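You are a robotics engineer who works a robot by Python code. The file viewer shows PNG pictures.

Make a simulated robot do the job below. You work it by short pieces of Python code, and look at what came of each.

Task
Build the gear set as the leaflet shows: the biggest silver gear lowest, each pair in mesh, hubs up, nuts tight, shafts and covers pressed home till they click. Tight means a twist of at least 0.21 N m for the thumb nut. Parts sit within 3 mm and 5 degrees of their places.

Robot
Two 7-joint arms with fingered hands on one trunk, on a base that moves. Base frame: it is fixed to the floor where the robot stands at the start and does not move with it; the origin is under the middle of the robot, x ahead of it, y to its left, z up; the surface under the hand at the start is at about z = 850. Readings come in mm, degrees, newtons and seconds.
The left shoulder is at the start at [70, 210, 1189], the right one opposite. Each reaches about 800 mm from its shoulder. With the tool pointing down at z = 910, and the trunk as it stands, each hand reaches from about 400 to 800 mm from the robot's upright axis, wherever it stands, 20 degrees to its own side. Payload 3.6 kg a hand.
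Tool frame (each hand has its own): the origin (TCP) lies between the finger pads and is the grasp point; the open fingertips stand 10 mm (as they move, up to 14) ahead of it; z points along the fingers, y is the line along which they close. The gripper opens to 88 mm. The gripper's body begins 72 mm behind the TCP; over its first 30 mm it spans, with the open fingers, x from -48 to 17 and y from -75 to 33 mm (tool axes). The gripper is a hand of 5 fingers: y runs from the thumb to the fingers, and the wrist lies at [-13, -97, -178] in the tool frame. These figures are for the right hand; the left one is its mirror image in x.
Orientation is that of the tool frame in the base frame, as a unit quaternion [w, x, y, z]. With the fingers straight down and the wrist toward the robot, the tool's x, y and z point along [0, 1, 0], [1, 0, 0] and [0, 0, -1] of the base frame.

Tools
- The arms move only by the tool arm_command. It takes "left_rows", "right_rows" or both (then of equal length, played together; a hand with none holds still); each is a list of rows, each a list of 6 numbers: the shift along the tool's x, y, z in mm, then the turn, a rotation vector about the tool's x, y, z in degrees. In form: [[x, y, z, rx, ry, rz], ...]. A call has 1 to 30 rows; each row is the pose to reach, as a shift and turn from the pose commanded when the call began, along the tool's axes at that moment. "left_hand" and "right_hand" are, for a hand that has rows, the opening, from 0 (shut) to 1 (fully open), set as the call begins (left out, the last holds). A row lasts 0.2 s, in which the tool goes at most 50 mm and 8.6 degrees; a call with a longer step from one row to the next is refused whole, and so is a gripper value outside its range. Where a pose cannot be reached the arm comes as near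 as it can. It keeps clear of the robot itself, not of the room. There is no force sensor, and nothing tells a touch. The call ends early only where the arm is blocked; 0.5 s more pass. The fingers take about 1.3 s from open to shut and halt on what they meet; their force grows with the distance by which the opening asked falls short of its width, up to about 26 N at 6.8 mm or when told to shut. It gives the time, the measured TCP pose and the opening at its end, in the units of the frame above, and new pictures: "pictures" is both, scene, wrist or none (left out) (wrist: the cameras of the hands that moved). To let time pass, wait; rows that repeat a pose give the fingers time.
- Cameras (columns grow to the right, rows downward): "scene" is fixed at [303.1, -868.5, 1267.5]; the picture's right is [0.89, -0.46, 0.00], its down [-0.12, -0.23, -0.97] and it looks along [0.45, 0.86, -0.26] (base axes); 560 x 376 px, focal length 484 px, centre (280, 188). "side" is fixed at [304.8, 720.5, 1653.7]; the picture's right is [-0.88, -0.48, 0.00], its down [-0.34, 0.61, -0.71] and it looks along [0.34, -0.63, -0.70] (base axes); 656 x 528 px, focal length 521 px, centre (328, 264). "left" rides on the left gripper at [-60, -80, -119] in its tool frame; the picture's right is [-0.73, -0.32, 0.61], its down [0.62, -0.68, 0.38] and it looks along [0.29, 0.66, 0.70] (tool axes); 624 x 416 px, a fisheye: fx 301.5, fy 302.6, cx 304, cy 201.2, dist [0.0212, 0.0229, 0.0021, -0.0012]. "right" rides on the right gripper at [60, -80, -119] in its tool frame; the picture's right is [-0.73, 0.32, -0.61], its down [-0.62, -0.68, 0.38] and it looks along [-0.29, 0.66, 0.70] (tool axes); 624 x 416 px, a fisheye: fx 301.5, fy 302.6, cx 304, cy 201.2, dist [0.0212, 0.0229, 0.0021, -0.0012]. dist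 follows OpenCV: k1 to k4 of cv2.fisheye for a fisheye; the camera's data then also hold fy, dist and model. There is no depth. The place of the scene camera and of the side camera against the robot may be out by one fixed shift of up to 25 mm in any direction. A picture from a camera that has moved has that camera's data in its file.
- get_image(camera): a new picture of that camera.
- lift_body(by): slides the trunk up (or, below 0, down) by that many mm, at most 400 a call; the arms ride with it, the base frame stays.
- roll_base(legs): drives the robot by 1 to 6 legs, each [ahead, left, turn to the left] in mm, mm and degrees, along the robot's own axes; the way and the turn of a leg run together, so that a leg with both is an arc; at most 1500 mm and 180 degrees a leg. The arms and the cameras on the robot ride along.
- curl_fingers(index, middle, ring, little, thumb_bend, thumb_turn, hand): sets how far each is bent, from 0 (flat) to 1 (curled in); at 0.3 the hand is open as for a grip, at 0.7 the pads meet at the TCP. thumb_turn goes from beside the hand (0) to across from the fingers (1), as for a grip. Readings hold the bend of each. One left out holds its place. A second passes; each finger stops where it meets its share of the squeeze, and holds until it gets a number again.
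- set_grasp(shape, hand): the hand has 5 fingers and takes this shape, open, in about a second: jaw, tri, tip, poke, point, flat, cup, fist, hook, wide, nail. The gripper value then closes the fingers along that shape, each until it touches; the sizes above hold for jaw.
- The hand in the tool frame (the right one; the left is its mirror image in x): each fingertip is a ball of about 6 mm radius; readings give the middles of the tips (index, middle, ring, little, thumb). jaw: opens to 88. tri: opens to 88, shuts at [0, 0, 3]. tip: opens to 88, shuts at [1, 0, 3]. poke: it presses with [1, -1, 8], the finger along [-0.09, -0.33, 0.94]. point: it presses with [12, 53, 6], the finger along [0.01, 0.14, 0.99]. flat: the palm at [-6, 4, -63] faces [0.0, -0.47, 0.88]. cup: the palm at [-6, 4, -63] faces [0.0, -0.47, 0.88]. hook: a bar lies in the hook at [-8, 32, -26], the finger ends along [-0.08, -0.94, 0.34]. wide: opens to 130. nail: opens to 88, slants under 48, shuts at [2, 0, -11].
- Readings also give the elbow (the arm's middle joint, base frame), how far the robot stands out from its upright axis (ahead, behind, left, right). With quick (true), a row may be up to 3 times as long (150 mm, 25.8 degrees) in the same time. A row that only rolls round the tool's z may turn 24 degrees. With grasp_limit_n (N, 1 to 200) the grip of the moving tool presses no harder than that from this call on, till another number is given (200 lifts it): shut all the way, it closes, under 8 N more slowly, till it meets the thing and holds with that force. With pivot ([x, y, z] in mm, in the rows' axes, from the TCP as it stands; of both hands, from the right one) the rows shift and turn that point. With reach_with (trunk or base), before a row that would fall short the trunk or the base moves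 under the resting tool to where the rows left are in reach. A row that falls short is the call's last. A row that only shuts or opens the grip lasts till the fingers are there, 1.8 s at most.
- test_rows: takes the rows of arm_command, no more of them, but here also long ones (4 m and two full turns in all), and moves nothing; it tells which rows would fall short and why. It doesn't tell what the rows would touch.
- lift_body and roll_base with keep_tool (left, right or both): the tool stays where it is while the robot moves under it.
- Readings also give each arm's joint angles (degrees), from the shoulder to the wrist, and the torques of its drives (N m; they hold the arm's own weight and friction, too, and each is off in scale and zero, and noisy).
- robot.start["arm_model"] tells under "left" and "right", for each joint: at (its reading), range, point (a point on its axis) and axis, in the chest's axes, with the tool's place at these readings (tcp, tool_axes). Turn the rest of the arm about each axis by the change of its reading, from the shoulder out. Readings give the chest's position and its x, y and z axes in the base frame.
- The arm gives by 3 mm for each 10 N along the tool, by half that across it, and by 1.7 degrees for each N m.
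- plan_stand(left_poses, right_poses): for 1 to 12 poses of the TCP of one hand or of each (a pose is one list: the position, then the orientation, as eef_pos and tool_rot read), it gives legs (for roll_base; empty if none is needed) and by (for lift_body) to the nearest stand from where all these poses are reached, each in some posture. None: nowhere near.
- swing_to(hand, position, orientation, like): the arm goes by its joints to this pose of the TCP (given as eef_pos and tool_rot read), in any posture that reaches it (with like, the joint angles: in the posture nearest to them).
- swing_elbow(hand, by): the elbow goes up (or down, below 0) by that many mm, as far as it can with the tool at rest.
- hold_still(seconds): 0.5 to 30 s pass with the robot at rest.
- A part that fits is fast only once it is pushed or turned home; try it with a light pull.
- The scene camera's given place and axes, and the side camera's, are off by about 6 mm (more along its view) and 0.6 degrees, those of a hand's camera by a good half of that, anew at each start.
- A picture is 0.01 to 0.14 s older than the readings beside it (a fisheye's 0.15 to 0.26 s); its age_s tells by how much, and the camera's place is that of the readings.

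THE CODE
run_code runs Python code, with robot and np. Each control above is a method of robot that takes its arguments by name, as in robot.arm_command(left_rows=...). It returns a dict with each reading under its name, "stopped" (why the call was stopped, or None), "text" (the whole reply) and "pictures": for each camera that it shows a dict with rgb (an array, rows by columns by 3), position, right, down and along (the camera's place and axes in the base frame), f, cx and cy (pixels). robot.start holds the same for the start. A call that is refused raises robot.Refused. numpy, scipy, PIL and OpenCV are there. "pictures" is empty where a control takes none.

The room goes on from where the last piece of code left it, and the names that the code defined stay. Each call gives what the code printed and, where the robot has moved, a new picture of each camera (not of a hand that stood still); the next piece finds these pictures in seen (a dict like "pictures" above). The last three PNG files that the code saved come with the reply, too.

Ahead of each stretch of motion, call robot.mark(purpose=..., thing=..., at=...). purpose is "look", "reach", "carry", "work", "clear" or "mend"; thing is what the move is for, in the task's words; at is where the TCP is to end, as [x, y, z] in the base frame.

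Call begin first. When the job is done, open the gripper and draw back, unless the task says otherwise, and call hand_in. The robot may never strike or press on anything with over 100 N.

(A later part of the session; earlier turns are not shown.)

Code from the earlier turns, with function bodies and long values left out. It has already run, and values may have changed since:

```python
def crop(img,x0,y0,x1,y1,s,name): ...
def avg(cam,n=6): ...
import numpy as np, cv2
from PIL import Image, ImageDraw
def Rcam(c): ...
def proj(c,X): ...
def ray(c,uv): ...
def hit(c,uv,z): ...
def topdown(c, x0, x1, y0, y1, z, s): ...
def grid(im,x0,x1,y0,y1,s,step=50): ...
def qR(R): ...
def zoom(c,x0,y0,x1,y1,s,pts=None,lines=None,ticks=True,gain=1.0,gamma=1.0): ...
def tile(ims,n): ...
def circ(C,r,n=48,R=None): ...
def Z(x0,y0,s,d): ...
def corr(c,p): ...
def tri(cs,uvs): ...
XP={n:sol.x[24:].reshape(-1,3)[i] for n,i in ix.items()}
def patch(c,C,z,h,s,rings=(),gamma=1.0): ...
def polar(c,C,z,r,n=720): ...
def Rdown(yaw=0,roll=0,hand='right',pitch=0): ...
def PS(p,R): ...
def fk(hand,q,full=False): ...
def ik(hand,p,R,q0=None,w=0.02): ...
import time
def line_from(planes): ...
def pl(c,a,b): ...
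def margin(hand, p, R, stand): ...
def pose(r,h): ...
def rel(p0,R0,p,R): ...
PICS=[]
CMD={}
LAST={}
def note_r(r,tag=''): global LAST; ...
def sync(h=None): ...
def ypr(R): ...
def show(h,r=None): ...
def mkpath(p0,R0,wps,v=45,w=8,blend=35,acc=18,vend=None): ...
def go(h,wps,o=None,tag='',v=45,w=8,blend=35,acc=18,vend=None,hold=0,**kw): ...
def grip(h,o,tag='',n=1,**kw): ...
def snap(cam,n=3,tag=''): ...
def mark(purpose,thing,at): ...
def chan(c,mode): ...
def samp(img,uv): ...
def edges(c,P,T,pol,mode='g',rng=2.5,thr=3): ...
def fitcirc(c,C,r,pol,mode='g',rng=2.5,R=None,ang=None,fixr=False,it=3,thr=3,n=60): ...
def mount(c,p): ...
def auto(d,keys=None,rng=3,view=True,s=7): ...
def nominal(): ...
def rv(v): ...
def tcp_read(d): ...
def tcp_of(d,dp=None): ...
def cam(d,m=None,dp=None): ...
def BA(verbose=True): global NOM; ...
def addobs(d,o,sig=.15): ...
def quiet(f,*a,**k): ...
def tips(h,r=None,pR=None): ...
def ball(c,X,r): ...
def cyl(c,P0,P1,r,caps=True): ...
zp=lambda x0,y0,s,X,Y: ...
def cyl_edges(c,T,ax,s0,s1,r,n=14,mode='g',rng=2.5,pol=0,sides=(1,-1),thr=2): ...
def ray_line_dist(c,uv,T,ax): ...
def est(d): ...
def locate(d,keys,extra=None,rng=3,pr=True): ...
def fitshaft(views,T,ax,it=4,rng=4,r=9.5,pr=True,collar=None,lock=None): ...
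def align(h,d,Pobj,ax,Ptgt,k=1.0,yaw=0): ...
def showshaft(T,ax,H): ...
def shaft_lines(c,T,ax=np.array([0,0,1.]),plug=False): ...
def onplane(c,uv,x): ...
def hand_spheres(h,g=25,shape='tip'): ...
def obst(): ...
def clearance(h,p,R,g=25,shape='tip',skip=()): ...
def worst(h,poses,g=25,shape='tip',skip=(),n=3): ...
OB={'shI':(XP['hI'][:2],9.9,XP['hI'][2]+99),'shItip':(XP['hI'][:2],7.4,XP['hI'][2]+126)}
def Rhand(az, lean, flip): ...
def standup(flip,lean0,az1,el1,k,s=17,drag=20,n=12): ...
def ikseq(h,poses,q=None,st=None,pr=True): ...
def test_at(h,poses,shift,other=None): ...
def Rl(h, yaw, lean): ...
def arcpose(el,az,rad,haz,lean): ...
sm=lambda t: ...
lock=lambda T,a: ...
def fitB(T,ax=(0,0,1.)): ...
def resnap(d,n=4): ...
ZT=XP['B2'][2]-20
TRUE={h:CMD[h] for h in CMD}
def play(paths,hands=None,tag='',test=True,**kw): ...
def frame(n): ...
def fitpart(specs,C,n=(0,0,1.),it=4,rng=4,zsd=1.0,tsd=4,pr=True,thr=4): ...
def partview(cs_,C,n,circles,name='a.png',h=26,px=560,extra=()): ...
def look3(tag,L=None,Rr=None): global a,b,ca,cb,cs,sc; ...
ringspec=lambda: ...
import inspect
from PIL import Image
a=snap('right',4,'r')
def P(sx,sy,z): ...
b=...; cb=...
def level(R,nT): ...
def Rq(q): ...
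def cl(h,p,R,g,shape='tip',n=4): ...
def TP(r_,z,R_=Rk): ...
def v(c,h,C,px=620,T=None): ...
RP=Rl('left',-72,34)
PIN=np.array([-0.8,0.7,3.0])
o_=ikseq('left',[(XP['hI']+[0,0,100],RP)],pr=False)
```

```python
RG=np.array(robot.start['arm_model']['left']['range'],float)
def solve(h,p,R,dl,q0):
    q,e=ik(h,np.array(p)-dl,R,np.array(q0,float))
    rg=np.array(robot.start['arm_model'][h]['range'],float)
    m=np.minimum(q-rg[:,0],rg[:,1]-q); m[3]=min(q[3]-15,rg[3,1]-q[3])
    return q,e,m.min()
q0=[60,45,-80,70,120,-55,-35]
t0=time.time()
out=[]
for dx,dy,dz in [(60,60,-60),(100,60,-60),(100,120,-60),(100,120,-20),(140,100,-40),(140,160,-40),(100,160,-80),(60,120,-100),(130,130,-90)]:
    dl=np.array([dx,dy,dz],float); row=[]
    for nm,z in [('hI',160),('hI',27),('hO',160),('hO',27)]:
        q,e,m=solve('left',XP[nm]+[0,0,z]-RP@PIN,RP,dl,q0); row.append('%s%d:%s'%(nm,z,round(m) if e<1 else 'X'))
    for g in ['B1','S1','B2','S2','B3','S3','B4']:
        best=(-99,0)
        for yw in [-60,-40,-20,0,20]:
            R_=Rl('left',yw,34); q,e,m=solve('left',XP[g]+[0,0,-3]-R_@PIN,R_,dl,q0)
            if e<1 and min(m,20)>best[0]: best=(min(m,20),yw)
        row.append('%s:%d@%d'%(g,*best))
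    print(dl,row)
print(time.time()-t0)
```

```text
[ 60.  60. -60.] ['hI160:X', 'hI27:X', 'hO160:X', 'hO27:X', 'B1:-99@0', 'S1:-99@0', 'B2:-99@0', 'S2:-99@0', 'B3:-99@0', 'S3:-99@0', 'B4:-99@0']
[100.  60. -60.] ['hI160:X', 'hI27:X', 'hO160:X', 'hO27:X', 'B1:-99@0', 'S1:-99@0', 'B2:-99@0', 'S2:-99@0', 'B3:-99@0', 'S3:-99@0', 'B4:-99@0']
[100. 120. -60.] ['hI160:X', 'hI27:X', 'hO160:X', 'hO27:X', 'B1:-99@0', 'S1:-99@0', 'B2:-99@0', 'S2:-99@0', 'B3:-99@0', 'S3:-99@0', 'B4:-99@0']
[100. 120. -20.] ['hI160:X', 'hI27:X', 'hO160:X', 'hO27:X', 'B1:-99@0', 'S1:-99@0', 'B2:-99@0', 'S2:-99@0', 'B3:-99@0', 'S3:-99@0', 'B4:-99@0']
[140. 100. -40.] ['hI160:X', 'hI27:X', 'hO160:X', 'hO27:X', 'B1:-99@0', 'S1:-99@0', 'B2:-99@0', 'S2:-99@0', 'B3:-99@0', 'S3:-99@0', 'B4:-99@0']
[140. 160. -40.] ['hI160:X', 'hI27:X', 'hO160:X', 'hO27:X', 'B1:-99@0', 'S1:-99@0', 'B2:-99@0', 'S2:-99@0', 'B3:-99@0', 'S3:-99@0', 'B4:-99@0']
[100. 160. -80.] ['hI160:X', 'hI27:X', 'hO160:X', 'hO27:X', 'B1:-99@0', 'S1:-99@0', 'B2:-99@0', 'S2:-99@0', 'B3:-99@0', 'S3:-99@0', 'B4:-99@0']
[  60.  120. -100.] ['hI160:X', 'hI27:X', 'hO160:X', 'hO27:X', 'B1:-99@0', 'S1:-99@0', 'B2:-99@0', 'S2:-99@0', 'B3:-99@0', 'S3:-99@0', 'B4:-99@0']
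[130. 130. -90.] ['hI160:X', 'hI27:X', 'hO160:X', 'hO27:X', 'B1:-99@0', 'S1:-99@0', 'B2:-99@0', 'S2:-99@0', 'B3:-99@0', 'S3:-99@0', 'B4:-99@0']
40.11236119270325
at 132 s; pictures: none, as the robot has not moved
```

```python
CH=np.array(LAST['chest position'])
print(fk('left',np.array(LAST['left_joint angles']))[0]+CH,LAST['left_eef_pos'])
def solve(h,p,R,ch,q0):
    q,e=ik(h,np.array(p)-ch,R,np.array(q0,float))
    rg=np.array(robot.start['arm_model'][h]['range'],float)
    m=np.minimum(q-rg[:,0],rg[:,1]-q); m[3]=min(q[3]-15,rg[3,1]-q[3])
    return q,e,m.min()
t0=time.time()
for dx,dy,dz in [(60,60,-60),(100,60,-60),(100,120,-60),(100,120,-20),(140,100,-40),(140,160,-40),(100,160,-80),(60,120,-100),(130,130,-90)]:
    dl=np.array([dx,dy,dz],float); row=[]
    for nm,z in [('hI',160),('hI',27),('hO',160),('hO',27)]:
        q,e,m=solve('left',XP[nm]+[0,0,z]-RP@PIN,RP,CH+dl,q0); row.append('%s%d:%s'%(nm,z,round(m) if e<1 else 'X'))
    for g in ['B1','S1','B2','S2','B3','S3','B4']:
        best=(-99,0)
        for yw in [-60,-40,-20,0,20]:
            R_=Rl('left',yw,34); q,e,m=solve('left',XP[g]+[0,0,-3]-R_@PIN,R_,CH+dl,q0)
            if e<1 and min(m,20)>best[0]: best=(min(m,20),yw)
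        row.append('%s:%d@%d'%(g,*best))
    print(dl,row)
print(time.time()-t0)
```

```text
[ 655.3349659  -189.88841164  968.84746696] [656.5, -192.2, 963.9]
[ 60.  60. -60.] ['hI160:19', 'hI27:25', 'hO160:20', 'hO27:26', 'B1:20@-40', 'S1:20@-20', 'B2:20@-60', 'S2:20@-40', 'B3:13@20', 'S3:20@0', 'B4:20@-20']
[100.  60. -60.] ['hI160:23', 'hI27:30', 'hO160:25', 'hO27:31', 'B1:20@-60', 'S1:20@-40', 'B2:20@-60', 'S2:20@0', 'B3:17@20', 'S3:20@0', 'B4:20@-40']
[100. 120. -60.] ['hI160:26', 'hI27:31', 'hO160:26', 'hO27:23', 'B1:20@-60', 'S1:20@-40', 'B2:20@-60', 'S2:20@-60', 'B3:18@20', 'S3:20@-20', 'B4:20@-40']
[100. 120. -20.] ['hI160:28', 'hI27:33', 'hO160:26', 'hO27:22', 'B1:20@-60', 'S1:20@-40', 'B2:20@-60', 'S2:20@-60', 'B3:11@-60', 'S3:20@-20', 'B4:20@-40']
[140. 100. -40.] ['hI160:30', 'hI27:36', 'hO160:31', 'hO27:30', 'B1:20@-60', 'S1:20@-40', 'B2:20@-60', 'S2:20@-60', 'B3:11@0', 'S3:20@-20', 'B4:20@-60']
[140. 160. -40.] ['hI160:32', 'hI27:32', 'hO160:21', 'hO27:18', 'B1:20@-60', 'S1:20@-40', 'B2:20@-60', 'S2:20@-60', 'B3:20@-60', 'S3:20@-20', 'B4:20@-60']
[100. 160. -80.] ['hI160:25', 'hI27:30', 'hO160:18', 'hO27:16', 'B1:20@-60', 'S1:20@-40', 'B2:20@-60', 'S2:20@-60', 'B3:19@0', 'S3:20@-20', 'B4:20@-40']
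[  60.  120. -100.] ['hI160:18', 'hI27:25', 'hO160:18', 'hO27:20', 'B1:20@-60', 'S1:20@-40', 'B2:20@-60', 'S2:20@-40', 'B3:20@20', 'S3:20@-20', 'B4:20@-40']
[130. 130. -90.] ['hI160:27', 'hI27:34', 'hO160:26', 'hO27:25', 'B1:20@-60', 'S1:20@-40', 'B2:20@-60', 'S2:20@-60', 'B3:17@0', 'S3:20@-20', 'B4:20@-40']
42.57671356201172
at 132 s; pictures: none, as the robot has not moved
```

```python
DL=np.array([125,130,-40.])
qr=np.array(LAST['right_joint angles'])
for p_,yw in [((630,-430,1115),22),((630,-430,1115),10),((600,-400,1115),10),((560,-380,1100),10),((560,-380,1100),0),((600,-400,1075),15)]:
    q,e,m=solve('right',np.array(p_,float),Rdown(yw),CH+DL,qr); print(p_,yw,q.round(),round(e,1),round(m))
    q,e,m=solve('right',np.array(p_,float),Rdown(yw),CH+DL,[100,70,-120,110,80,-50,16]); print('   normal',q.round(),round(e,1),round(m))
print(test_at('right',[(np.array([630,-430,1115.]),Rdown(22))],DL))
```

```text
(630, -430, 1115) 22 [  75.  108.  -66.  125.  -90.   61. -171.] 41.6 1
   normal [114. 107. -97. 116.  99. -72. -12.] 0.0 9
(630, -430, 1115) 10 [  94.  108.  -81.  123.  -90.   66. -171.] 10.8 1
   normal [113. 108. -95. 121.  90. -71.   3.] 0.0 10
(600, -400, 1115) 10 [ 112.  113.  -92.  130.  -90.   73. -171.] 1.5 1
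   normal [112. 113. -92. 130.  90. -72.   8.] 0.0 9
(560, -380, 1100) 10 [ 114.  121.  -94.  139.  -91.   74. -171.] 0.3 1
   normal [109. 121. -90. 139.  90. -71.   9.] 0.0 5
(560, -380, 1100) 0 [ 119.  122.  -97.  143.  -98.   79. -158.] 0.0 1
   normal [108. 121. -90. 143.  83. -73.  22.] 0.0 1
(600, -400, 1075) 15 [  68.  116.  -70.  133.  -90.   48. -171.] 13.5 1
   normal [108. 115. -98. 130.  90. -64.   0.] 0.0 14
right hand would fall short: row 1 (row 1: joint 7 at its end (1 is at the shoulder); short by 123.0 mm and 0.0 degrees; another posture of the arm reaches the last pose; with reach_with the robot looks for a place from which the
at 132 s; pictures: scene, side
```

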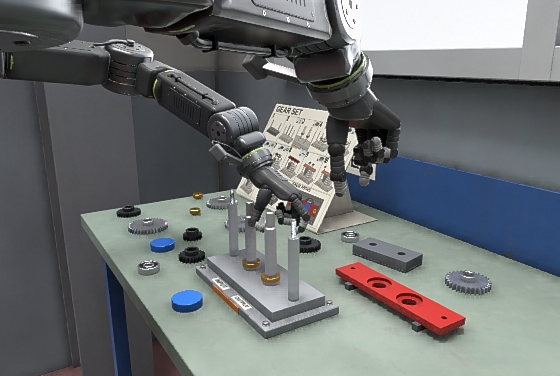

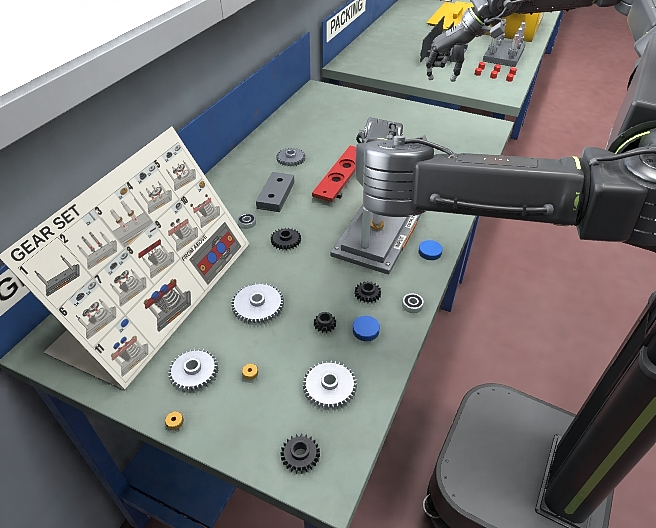

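```python
for dx,dy,dz in [(130,140,0),(130,160,0)]:
    dl=np.array([dx,dy,dz],float); row=[]
    for nm,z in [('hI',160),('hI',27),('hO',160),('hO',27)]:
        q,e,m=solve('left',XP[nm]+[0,0,z]-RP@PIN,RP,CH+dl,q0); row.append('%s%d:%s'%(nm,z,round(m) if e<1 else 'X'))
    print(dl,row)
    for g in ['B1','S1','B2','S2','B3','S3','B4']:
        row=[]
        for yw in [-72,-60,-45,-30,-15,0]:
            R_=Rl('left',yw,34); q,e,m=solve('left',XP[g]+[0,0,-3]-R_@PIN,R_,CH+dl,q0)
            row.append('%d:%s'%(yw,round(m) if e<1 else 'X'))
        print('  ',g,row)
DL=np.array([130,140,0.])
def camat(h,p,R):
    d=dict(a if h=='right' else b); c0=cam(d); p0,R0=tcp_of(d); c=dict(c0); M=R@R0.T
    c['position']=p+M@(np.array(c0['position'])-p0)
    for k in ['right','down','along']: c[k]=M@np.array(c0[k])
    return c
print(list(cam(a).keys()))
for p_,yw in [((740,-400,1075),50),((740,-380,1075),60),((760,-360,1075),70),((720,-400,1060),40)]:
    p_=np.array(p_,float)
    q,e,m=solve('right',p_,Rdown(yw),CH+DL,[100,70,-120,110,80,-50,-16]); c=camat('right',p_,Rdown(yw))
    print(p_,yw,q.round(),round(e,1),round(m),[proj(c,XP[k]+[0,0,dz]).round().tolist() for k,dz in [('hO',0),('tO',35),('hI',0),('tI',35),('S4',0),('brR',0),('rkA',0)]])
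```

```text
[130. 140.   0.] ['hI160:32', 'hI27:33', 'hO160:24', 'hO27:20']
   B1 ['-72:27', '-60:38', '-45:37', '-30:30', '-15:23', '0:1']
   S1 ['-72:4', '-60:17', '-45:33', '-30:47', '-15:52', '0:41']
   B2 ['-72:39', '-60:36', '-45:29', '-30:23', '-15:18', '0:15']
   S2 ['-72:25', '-60:34', '-45:27', '-30:15', '-15:22', '0:18']
   B3 ['-72:11', '-60:19', '-45:8', '-30:1', '-15:1', '0:X']
   S3 ['-72:X', '-60:X', '-45:3', '-30:22', '-15:27', '0:30']
   B4 ['-72:X', '-60:X', '-45:33', '-30:43', '-15:41', '0:34']
[130. 160.   0.] ['hI160:32', 'hI27:30', 'hO160:20', 'hO27:15']
   B1 ['-72:29', '-60:40', '-45:36', '-30:29', '-15:23', '0:18']
   S1 ['-72:6', '-60:19', '-45:35', '-30:50', '-15:51', '0:40']
   B2 ['-72:40', '-60:37', '-45:30', '-30:24', '-15:19', '0:17']
   S2 ['-72:27', '-60:37', '-45:32', '-30:24', '-15:21', '0:16']
   B3 ['-72:14', '-60:21', '-45:10', '-30:1', '-15:1', '0:X']
   S3 ['-72:X', '-60:X', '-45:8', '-30:26', '-15:29', '0:34']
   B4 ['-72:X', '-60:X', '-45:30', '-30:40', '-15:38', '0:31']
['position', 'right', 'down', 'along', 'f', 'cx', 'cy', 'fy', 'dist', 'model', 'age_s', 'rgb', 'std', 'cam', 'tag', 'r', 'id', 'tr', 'dp', 'o']
[ 740. -400. 1075.] 50 [ 104.   82. -109.   89.  121.  -60.  -53.] 0.0 21 [[94.0, 120.0], [120.0, -2.0], [98.0, 76.0], [128.0, -41.0], [329.0, 224.0], [255.0, 297.0], [274.0, 114.0]]
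[ 740. -380. 1075.] 60 [ 101.   80. -107.   88.  124.  -64.  -61.] 0.0 17 [[122.0, 127.0], [160.0, 13.0], [132.0, 85.0], [173.0, -24.0], [342.0, 263.0], [257.0, 327.0], [300.0, 146.0]]
[ 760. -360. 1075.] 70 [  97.   72. -102.   81.  128.  -69.  -70.] 0.0 12 [[130.0, 131.0], [171.0, 19.0], [148.0, 91.0], [194.0, -14.0], [339.0, 301.0], [235.0, 355.0], [312.0, 175.0]]
[ 720. -400. 1060.] 40 [ 106.   89. -113.   98.  112.  -53.  -39.] 0.0 28 [[80.0, 122.0], [101.0, -12.0], [76.0, 74.0], [99.0, -56.0], [328.0, 195.0], [272.0, 278.0], [260.0, 91.0]]
at 132 s; pictures: none, as the robot has not moved
```

```python
est(b)
RB=Rl('left',-60,34)
p0,R0=CMD['left']
hov=XP['B1']+[0,0,40]-RB@PIN-DL
wps=[(p0+[0,2,80],R0),(np.array([565,-95,1040.]),Rl('left',-53,26)),(hov,RB)]
path=mkpath(p0,R0,wps,v=42,acc=14,blend=35)
print(worst('left',path,28,'tip'))
mark('clear','brass spacer',wps[0][0])
r=play({'left':path},None,'to B1 pre')
pr_=np.array([740,-410,1110.])-DL; Rr_=Rdown(55)
q,e,m=solve('right',pr_,Rr_,CH,[100,70,-120,110,110,-60,-50]); print(q.round(),e,m)
mark('clear','right arm out of the way of the gears',pr_)
r=robot.swing_to(hand='right',position=[float(x) for x in pr_],orientation=[float(x) for x in qR(Rr_)],like=[float(x) for x in q]); note_r(r,'swing'); print(r['stopped'],r['right_eef_pos'],r['right_joint angles'],r['time'])
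```

```text
[('shO', np.float64(5.5), 0, [-0.0, -28.0, 3.0]), ('shOtip', np.float64(8.0), 0, [-0.0, -28.0, 3.0]), ('shItip', np.float64(18.1), 0, [-0.0, -37.0, -44.0])]
left t=135.3 pos [486.8  18.6 914.8] ypr [-60.16 -29.05 -16.24] gap 43.9 | meas-cmd [-1.6  0.2  0.3] rot [-0.1   0.03 -0.16]
   q [64.4, 60.6, -98.6, 107.5, 121.1, -39.4, -30.8] tq [9.37, 1.65, 5.49, 2.5, 0.23, 0.07, 0.05] stopped None
   meas-true [-2.7 -0.6 -0.1]
[ 110.   81. -110.   84.  124.  -68.  -58.] 0.007945178163747967 12.879792575809915
None [609.9, -549.5, 1110.2] [103.2, 81.2, -102.0, 84.8, 122.4, -68.9, -57.1] 139.3
at 139 s; pictures: scene, right, left, side
```

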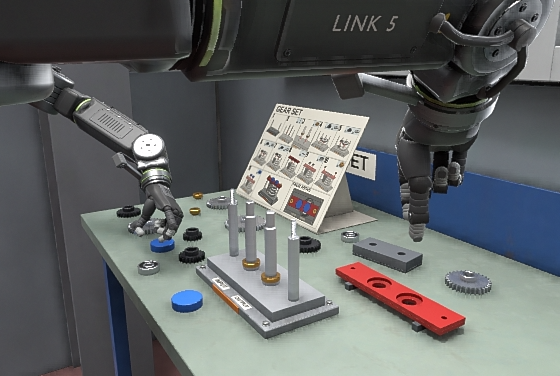

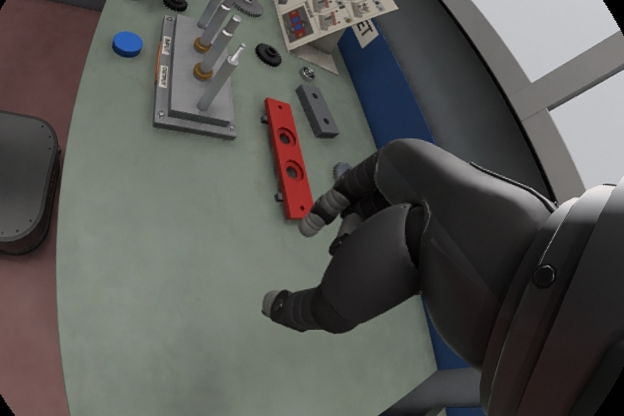

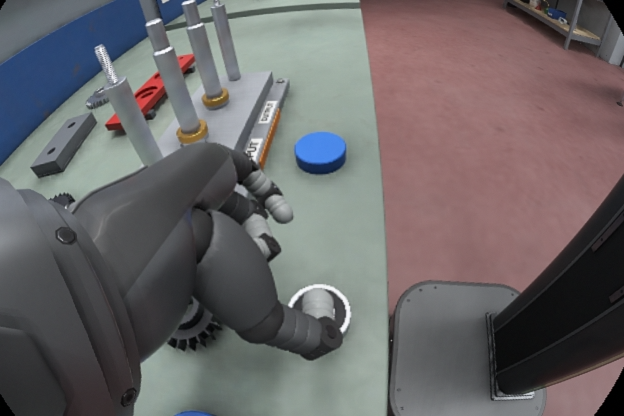

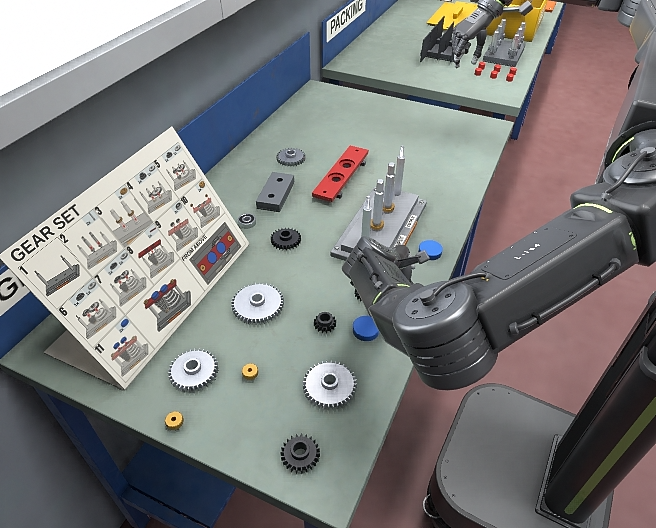

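```python
mark('reach','smallest black gear',XP['B1']+[0,0,-3])
r=robot.roll_base(legs=[[128,142,0]]); note_r(r,'roll'); print(r['stopped'],r['robot x, y, heading'],r['left_eef_pos'],r['right_eef_pos'])
r=robot.set_grasp(shape='tip',hand='left'); note_r(r,'tip'); sync()
print(CMD['left'][0],ypr(CMD['left'][1]),LAST['left_fingertips'])
b=snap('left',4,'B1'); a=snap('right',4,'B1')
locate(b,['B1','B2','cov2','bea1','cov1','B4','pLs','pRs'],rng=6); locate(a,['brL','brR','boL','boR','rkA','rkB','S4','B4','cov1','tO','pRs'],rng=6)
print(CMD['left'][0],CMD['right'][0])
```

```text
None [254.3, 27.6, 0.3] [614.7, 159.3, 914.3] [738.5, -407.3, 1110.2]
[614.2 159.1 914.5] [-59.933304   -28.78889453 -16.24941687] [[0.5, 49.1, 2.4], [7.4, -3.2, -38.2], [21.1, -6.7, -46.5], [29.6, -6.1, -52.0], [-0.8, -48.6, 1.6]]
locate left ['B1', 'B2', 'cov2', 'bea1', 'cov1', 'B4'] dp [ 0.17  0.32  0.37 -0.02  0.03 -0.06] max res px 0.45 tcp [614.21 159.94 914.62] [-60.   -28.92 -16.21]
locate right ['brL', 'brR', 'boL', 'boR', 'rkA', 'rkB', 'S4', 'B4', 'cov1', 'tO', 'pRs'] dp [-0.53 -0.18  0.63 -0.06  0.11  0.02] max res px 0.66 tcp [ 737.91 -407.64 1110.71] [54.97 -0.1   0.11]
[614.2 159.1 914.5] [ 738.  -407.4 1110.4]
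at 143 s; pictures: scene, right, left, side
```

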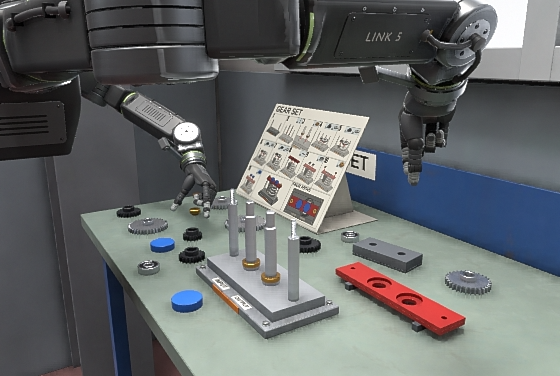

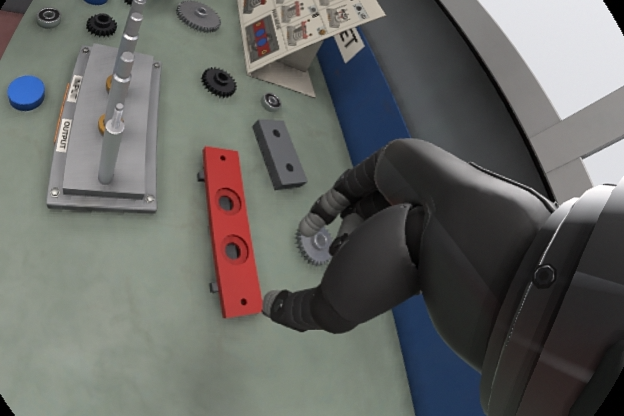

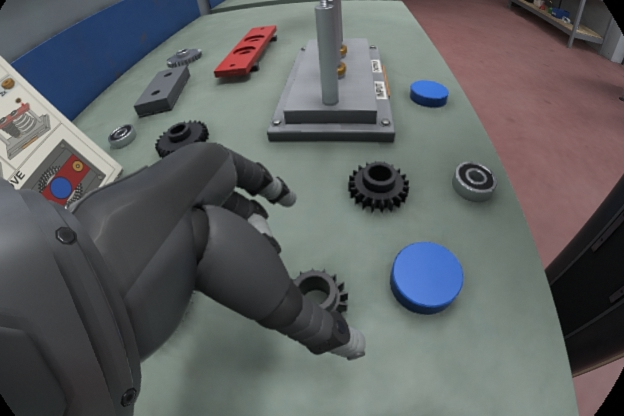

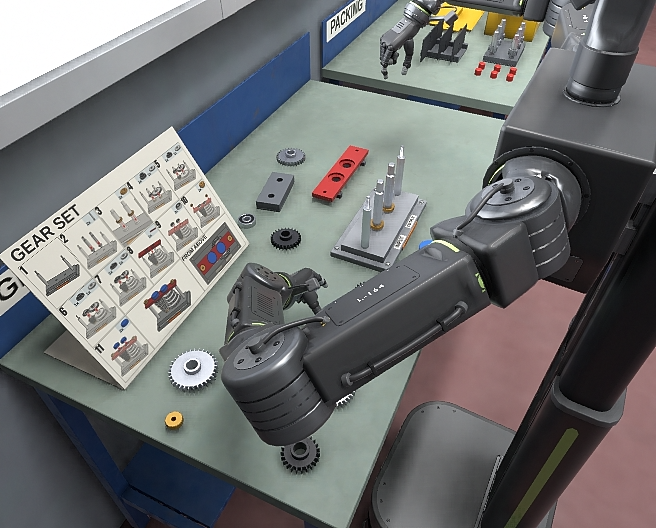

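```python
print(type(PICS),len(PICS))
PL=list(PICS.values()) if isinstance(PICS,dict) else PICS
def score(d,C):
    if d['cam'] not in('left','right'): return -1
    c=cam(d); u=proj(c,C); 
    if not(60<u[0]<560 and 50<u[1]<370): return -1
    v_=C-np.array(c['position']); dist=np.linalg.norm(v_)
    if d['cam']=='left' and u[0]<345 and u[1]>110: return -1
    if d['cam']=='right' and u[0]>255 and u[1]>110: return -1
    return -v_[2]/dist/dist
ims=[]; BEST={}
for g in ['B1','B2','B3','B4','S1','S2','S3','S4']:
    ds=sorted([d for d in PL if 'dp' in d],key=lambda d:-score(d,XP[g])); d=ds[0]; BEST[g]=ds[:4]
    im=patch(cam(d),XP[g],862.4,60,3.3,gamma=.6); ImageDraw.Draw(im).text((2,2),'%s %s %s %.4f'%(g,d['id'],d['tag'],score(d,XP[g])),fill=(255,0,0)); ims.append(im)
tile(ims,4).save('a.png')
```

```text
<class 'list'> 145
at 143 s; pictures: a.png
```

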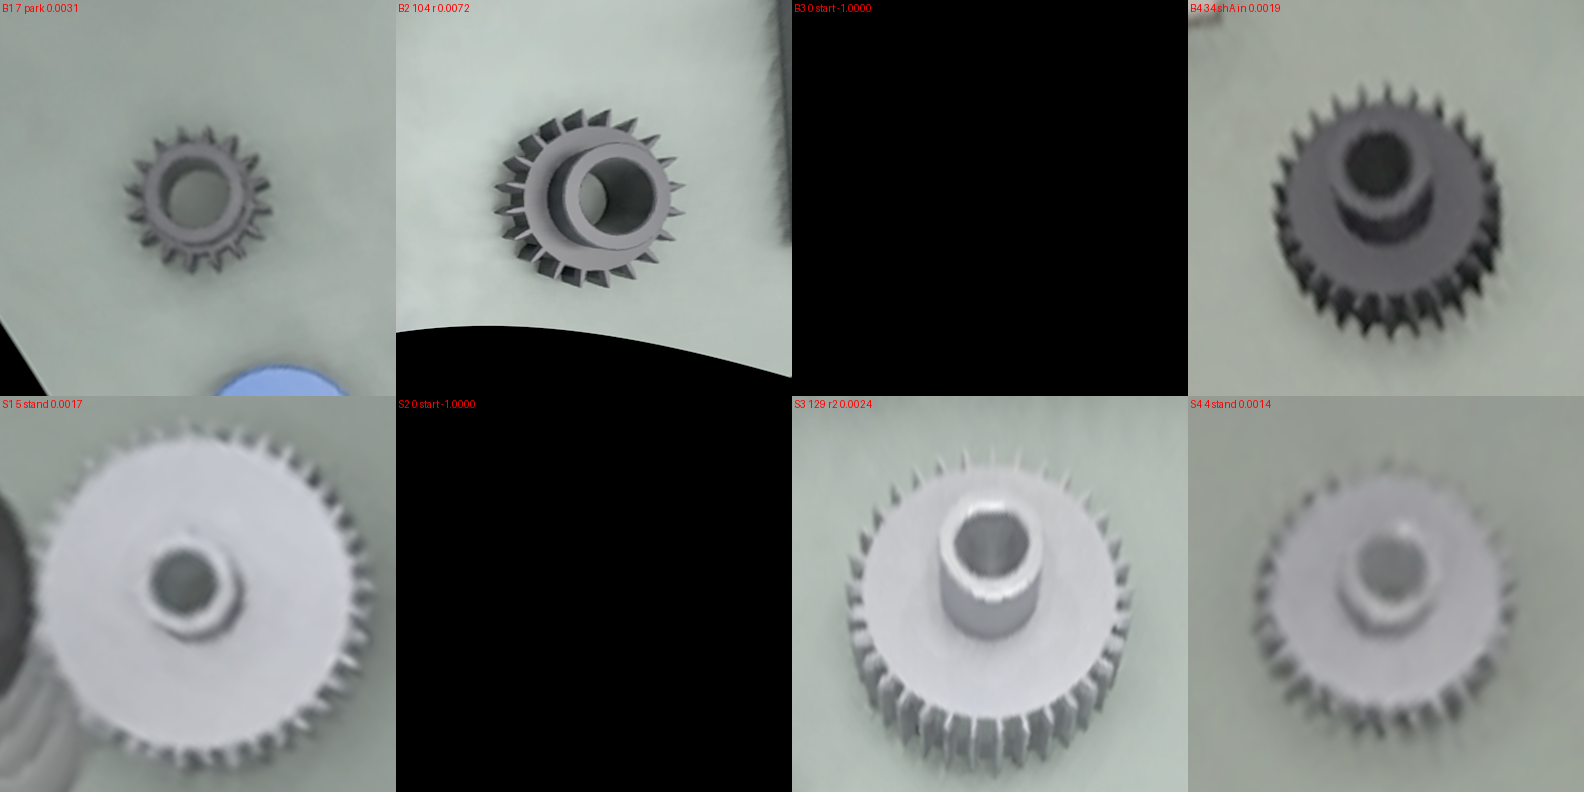

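```python
NT=dict(B1=16,B2=20,B3=24,B4=28,S1=40,S2=36,S3=32,S4=28)
for g in ['B1','B2','B4','S1','S3','S4']:
    d=BEST[g][0]; c=cam(d); r_=NT[g]*1.25-1.5
    s=polar(c,XP[g],862.4,r_); s=np.asarray(s,float); 
    if s.ndim>1: s=s.mean(-1)
    F=np.abs(np.fft.rfft((s-s.mean()))); F[:10]=0; print(g,s.shape,np.argsort(-F)[:4],np.sort(F)[::-1][:4].round())
d=BEST['B2'][0]; c=cam(d); C=XP['B2']
def dr(c,C,circs,h=60,px=900,n=None):
    u=proj(c,C); return zoom(c,int(u[0])-h,int(u[1])-h,int(u[0])+h,int(u[1])+h,px/2/h,lines=[proj(c,circ(C+[0,0,dz],r_)) for r_,dz in circs],gamma=.55)
for r_,dz,pol in [(10.3,0,1),(15.3,0,-1),(21.9,-10,-1)]:
    for pl_ in [1,-1]:
        f=fitcirc(c,C+[0,0,dz],r_,pl_,'log',1.5); 
        if f: print(r_,pl_,(f['C']-C).round(2),round(f['r'],2),round(f['rms'],2),round(f['share'],2))
im1=dr(c,C,[(10.3,0),(15.5,0),(15.5,-10),(21.9,-10),(27.5,-10),(10.3,-20)],h=70)
d=BEST['S3'][0]; c=cam(d); C=XP['S3']
im2=dr(c,C+[0,0,0],[(10.3,0),(15.5,0),(15.5,-10),(36.9,-10),(42.5,-10),(42.5,-20)],h=70)
tile([im1,im2],2).save('a.png')
```

```text
B1 (720,) [15 16 32 17] [4891. 3666. 2164. 1995.]
B2 (720,) [19 18 39 40] [13197.  6247.  4722.  3822.]
B4 (720,) [25 26 24 22] [6024. 2413. 2391. 2257.]
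S1 (720,) [40 39 11 13] [6577. 5235. 1803. 1595.]
S3 (720,) [33 32 34 64] [7089. 3767. 3065. 2283.]
S4 (720,) [30 17 11 18] [1327. 1184.  955.  944.]
10.3 1 [-0.02 -0.01  0.  ] 10.36 0.19 0.73
15.3 1 [ 0.02 -0.12  0.  ] 15.05 0.18 0.48
15.3 -1 [ 0.01 -0.36  0.  ] 14.46 0.2 0.67
21.9 1 [ -0.23  -0.01 -10.  ] 22.36 0.21 0.27
21.9 -1 [  0.03  -0.53 -10.  ] 21.97 0.18 0.7
at 143 s; pictures: a.png
```

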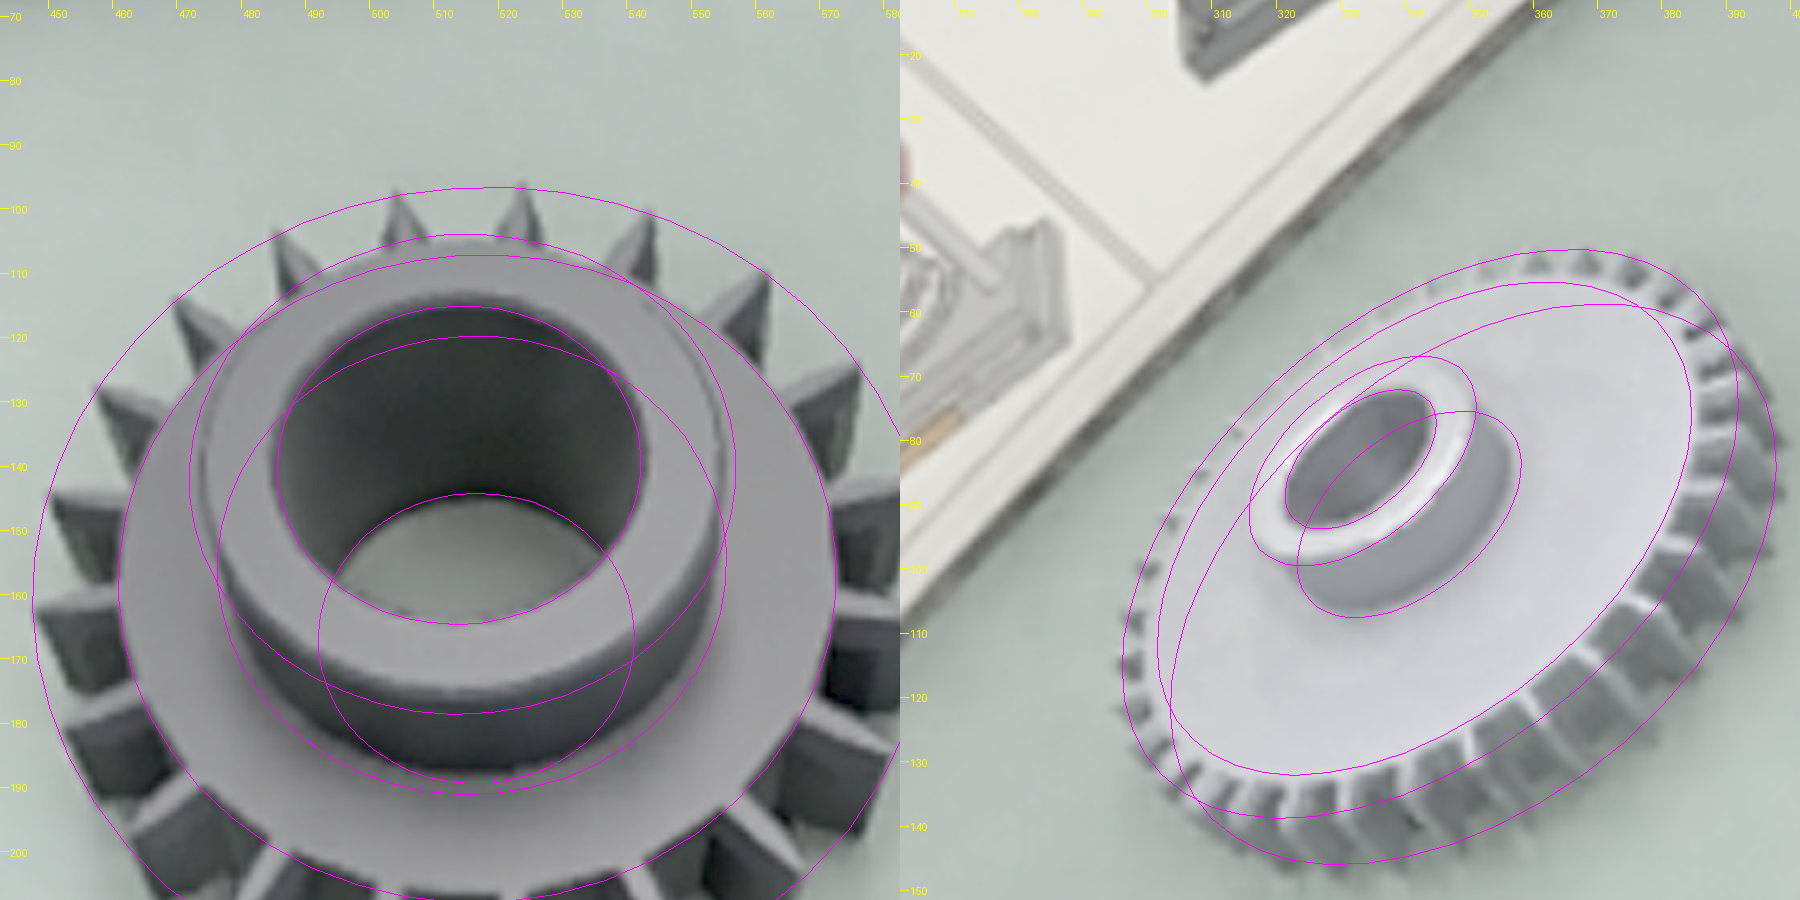

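```python
def trian(g,r_,dz,pol,mode='log',nmax=14,rng=1.5):
    ds=sorted([d for d in PL if 'dp' in d and d['cam'] in('left','right')],key=lambda d:-score(d,XP[g]))
    A_=np.zeros((3,3)); B_=np.zeros(3); used=[]; seenp=[]; rs=[]
    for d in ds:
        if score(d,XP[g])<0.0012: break
        c=cam(d); P_=np.array(c['position'])
        if any(np.linalg.norm(P_-s_)<12 for s_ in seenp): continue
        f=fitcirc(c,XP[g]+[0,0,dz],r_,pol,mode,rng)
        if f is None or f['share']<.5: continue
        seenp.append(P_); u=f['C']-P_; w=1/np.linalg.norm(u)**2; u/=np.linalg.norm(u); M=(np.eye(3)-np.outer(u,u))*w; A_+=M; B_+=M@P_; used.append(d['id']); rs.append(f['r'])
    return np.linalg.solve(A_,B_).round(2),used,np.round(rs,2)
print(trian('B2',10.3,0,1))
print(trian('B2',14.8,0,-1))
print(trian('B2',21.9,-9.5,-1))
print(ZT)
d=BEST['B2'][0]; c=cam(d); C=XP['B2']+[0,-0.2,0]
tile([dr(c,C,[(10.3,0),(15,0),(15,-9),(21.9,-9),(27.5,-9),(10.3,-20),(27.5,-20)],h=85),dr(c,C,[(10.3,0),(15,0),(15,-10),(21.9,-10),(27.5,-10),(10.3,-20),(27.5,-20)],h=85)],2).save('a.png')
```

```text
(array([578.34,  43.18, 872.36]), [104, 97, 96, 89, 91, 86, 41, 44, 143, 5, 1], array([10.36, 10.57, 10.52, 10.31, 10.37, 10.17, 10.64, 10.64,  9.68,
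       10.85, 10.04]))
(array([578.39,  43.04, 871.94]), [104, 97, 96, 89, 91, 86, 41, 44, 143, 5, 1], array([14.47, 14.42, 14.43, 14.47, 14.51, 14.54, 14.23, 14.15, 14.  ,
       13.95, 14.23]))
(array([578.38,  43.05, 862.78]), [104, 97, 96, 89, 91, 86, 41, 44, 143, 5, 1], array([21.87, 21.86, 21.89, 22.01, 22.05, 22.05, 21.97, 21.91, 22.14,
       21.88, 21.89]))
852.3776110136859
at 143 s; pictures: a.png
```

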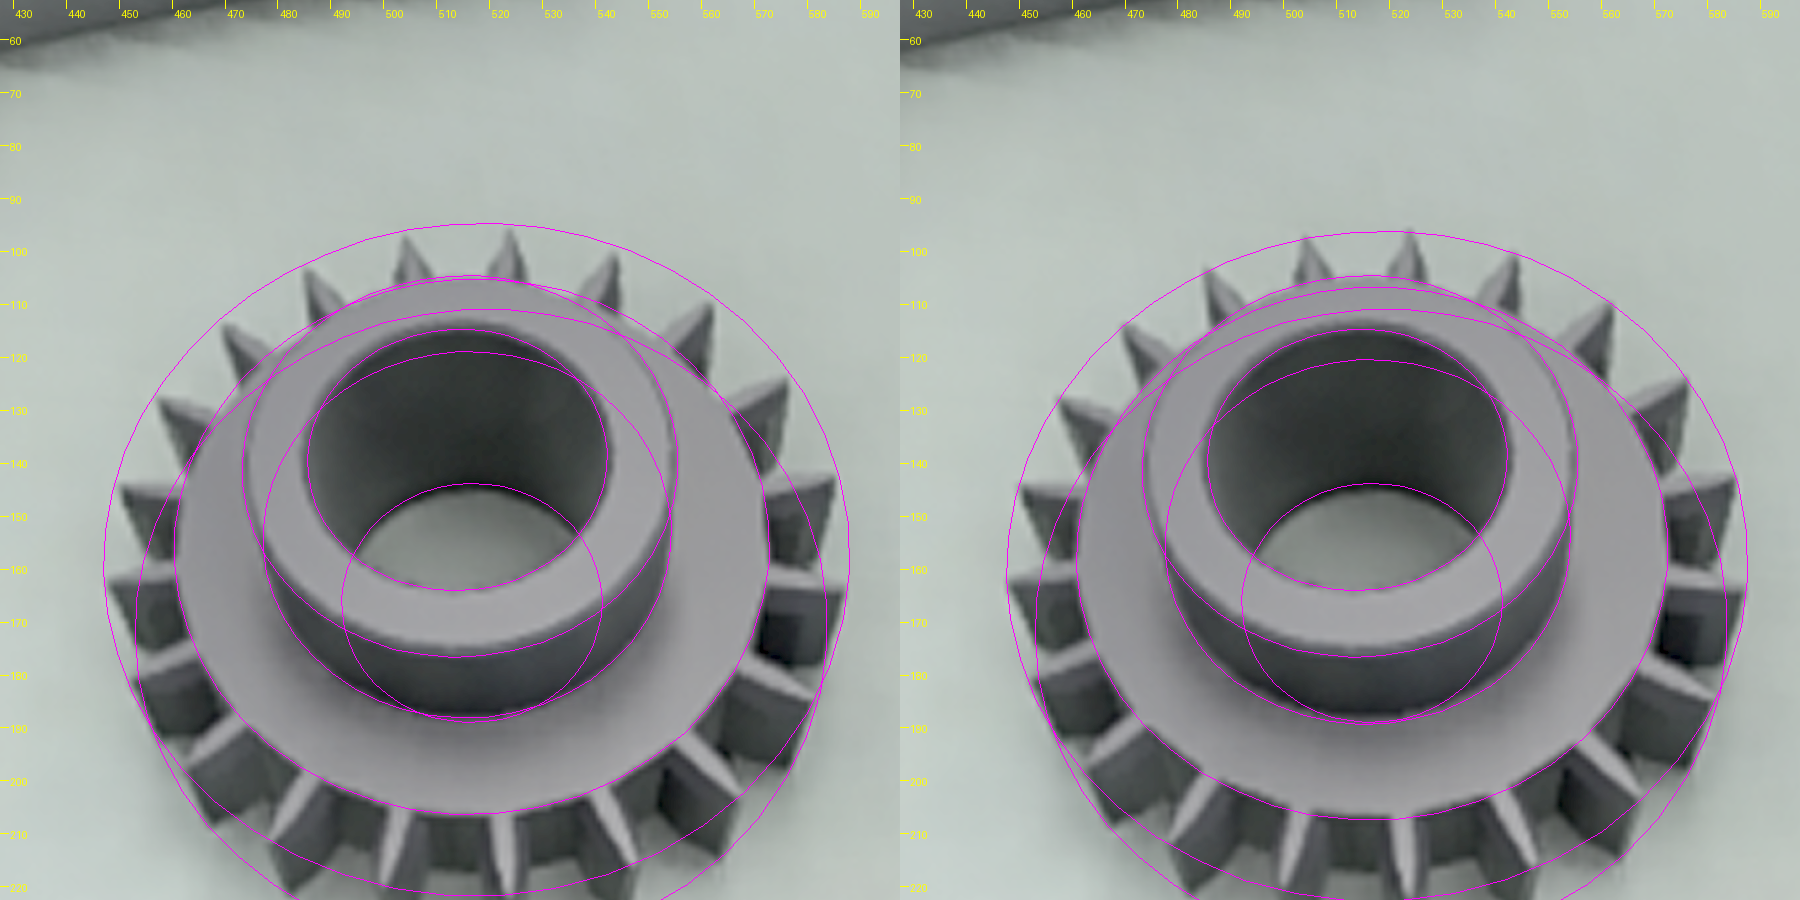

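```python
est(b); CMD['left']=(CMD['left'][0],RB) if False else CMD['left']
ZP=869.4
def gtarget(C,R_,z=ZP): return np.r_[C[:2],z]-R_@PIN
p=gtarget(XP['B1'],RB)
r=go('left',[(p+[0,0,14],RB),(p,RB)],0.47,'down B1',v=14,acc=5,blend=6,hold=1,grasp_limit_n=12)
def gearcheck(g,keys,C=None):
    global b,cb
    b=snap('left',4,g); locate(b,keys); cb=cam(b); pt,Rt=tcp_of(b)
    C=XP[g] if C is None else C
    f=fitcirc(cb,C,10.35,1,'log',3); T=tips('left',pR=(pt,Rt))
    hx=np.cross([0,0,1.],Rt[:,1]); hx/=np.linalg.norm(hx); hy=np.cross(hx,[0,0,1.])
    Hm=np.array([hx,hy,[0,0,1.]])
    print('bore',f['C'].round(2),round(f['r'],2),round(f['share'],2),'| index',(Hm@(T[0]-f['C'])).round(1),'thumb',(Hm@(T[4]-f['C'])).round(1),'pin',(Hm@(pt+Rt@PIN-f['C'])).round(2),LAST['left_fingertips'][0],LAST['left_fingertips'][4])
    u=proj(cb,f['C']); zoom(cb,int(u[0])-90,int(u[1])-80,int(u[0])+90,int(u[1])+80,5,lines=[proj(cb,circ(f['C'],10.35)),proj(cb,circ(f['C'],15)),ball(cb,T[0],6),ball(cb,T[4],6)],gamma=.6).save('a.png')
    return f['C'],pt,Rt,Hm
C,pt,Rt,Hm=gearcheck('B1',['B1','B2','cov2','bea1','cov1','B4'])
```

```text
left t=144.7 pos [619.  157.3 870.1] ypr [-59.93 -28.79 -16.25] gap 39.2 | meas-cmd [ 0.6 -1.1 -1.3] rot [ 0.02 -0.16  0.07]
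   q [57.9, 56.2, -97.1, 99.5, 122.9, -38.3, -37.7] tq [9.22, 2.75, 5.35, 2.81, 0.27, -0.03, 0.03] stopped None
   meas-true [125.5 139.7  -1.6]
locate left ['B1', 'B2', 'cov2', 'bea1', 'cov1', 'B4'] dp [ 0.34  1.12  0.07 -0.    0.07 -0.06] max res px 0.5 tcp [618.83 158.83 870.34] [-59.99 -28.92 -16.2 ]
bore [616.57 156.89 872.41] 10.44 0.93 | index [ 1.  25.8 -4.1] thumb [  1.  -27.5  -4.1] pin [ 0.59  0.15 -4.12] [-0.5, 26.3, 2.8] [-0.5, -27.0, 2.8]
at 145 s; pictures: scene, left, side, a.png
```

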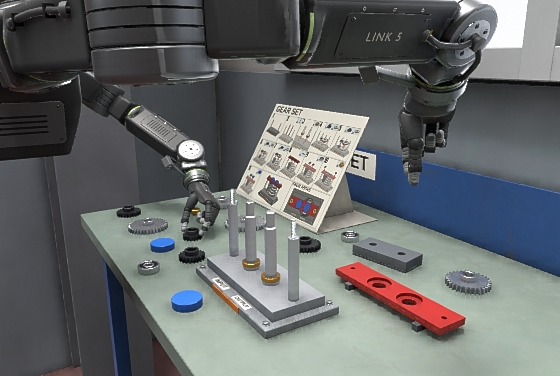

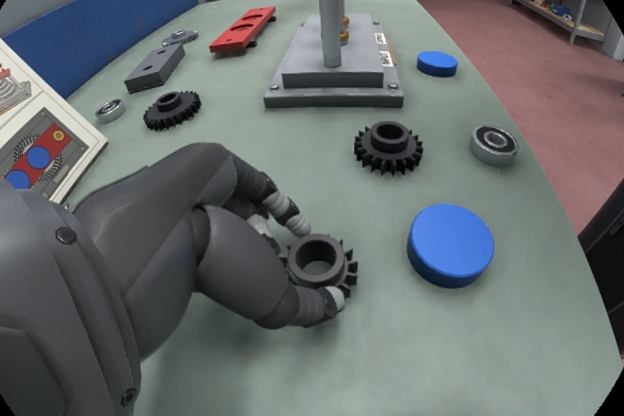

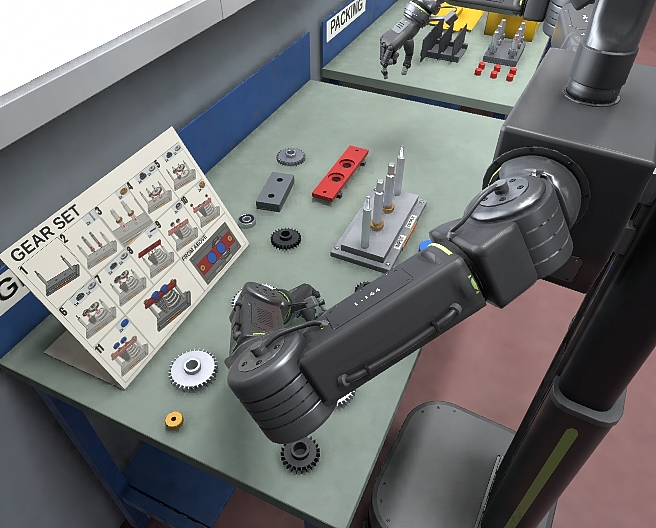

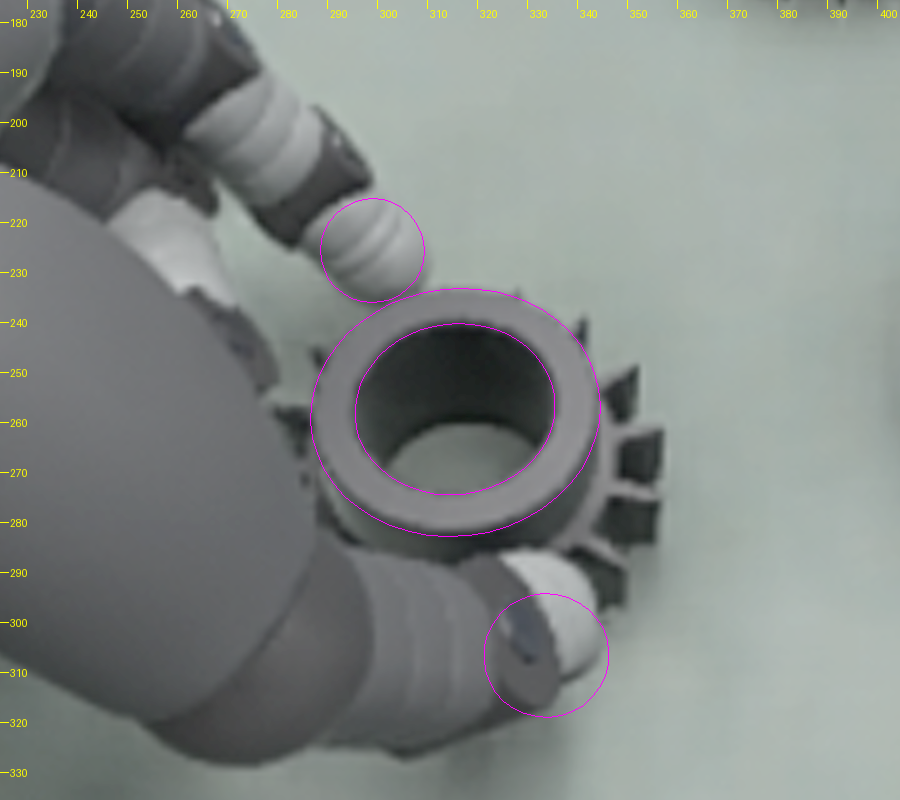

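```python
TRUE['left']=(pt.copy(),CMD['left'][1])
p=CMD['left'][0]+Hm.T@np.array([-0.9,0.3,1.0])
r=go('left',[(p,RB)],0.0,'shut B1',hold=1,grasp_limit_n=12)
C,pt,Rt,Hm=gearcheck('B1',['B2','cov2','bea1','cov1','B4'])
Image.open('a.png').save('b.png')
if 25<LAST['left_finger_gap']<32:
    mark('carry','smallest black gear',XP['hI']+[0,0,28])
    r=go('left',[(p+[0,0,25],RB)],None,'lift B1',v=9,acc=4)
    C2,pt,Rt,Hm=gearcheck('B1',['B2','cov2','bea1','cov1','B4'],C+[0,0,25])
```

```text
left t=145.7 pos [618.2 157.2 871. ] ypr [-59.93 -28.79 -16.25] gap 25.4 | meas-cmd [ 0.5 -0.5 -1.4] rot [ 0.02 -0.16  0.07]
   q [58.1, 56.3, -97.2, 100.1, 122.5, -38.2, -37.2] tq [8.75, 1.95, 5.5, 2.38, 0.38, 0.01, 0.0] stopped None
   meas-true [-0.  -0.9 -0.3]
locate left ['B2', 'cov2', 'bea1', 'B4'] dp [-0.15  0.99  0.68 -0.09  0.06  0.02] max res px 0.47 tcp [617.51 158.07 871.73] [-59.94 -28.9  -16.29]
bore [616.45 156.7  872.41] 10.4 0.85 | index [-0.5 16.9 -4. ] thumb [  0.4 -20.5  -2.3] pin [-0.73  0.05 -2.72] [0.1, 17.5, 3.9] [-0.1, -19.9, 2.0]
left t=147.2 pos [617.2 159.2 898. ] ypr [-59.93 -28.79 -16.25] gap 24.2 | meas-cmd [-0.5  1.5  0.6] rot [ 0.02 -0.16  0.07]
   q [60.8, 58.6, -96.8, 104.2, 120.9, -39.3, -33.0] tq [9.63, 2.72, 6.01, 2.71, 0.5, -0.08, 0.07] stopped None
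   meas-true [-1.   1.1  1.7]
locate left ['B2', 'cov2', 'bea1', 'cov1', 'B4'] dp [-0.44  0.59 -0.67  0.01  0.11 -0.12] max res px 0.38 tcp [617.41 159.01 896.92] [-60.08 -28.96 -16.1 ]
bore [616.88 157.98 897.41] 10.63 0.72 | index [-0.6 15.9 -3. ] thumb [ -0.  -19.2  -2.1] pin [-1.37  0.07 -2.54] [0.1, 16.5, 2.9] [0.1, -18.6, 1.9]
at 147 s; pictures: scene, left, side, b.png, a.png
```

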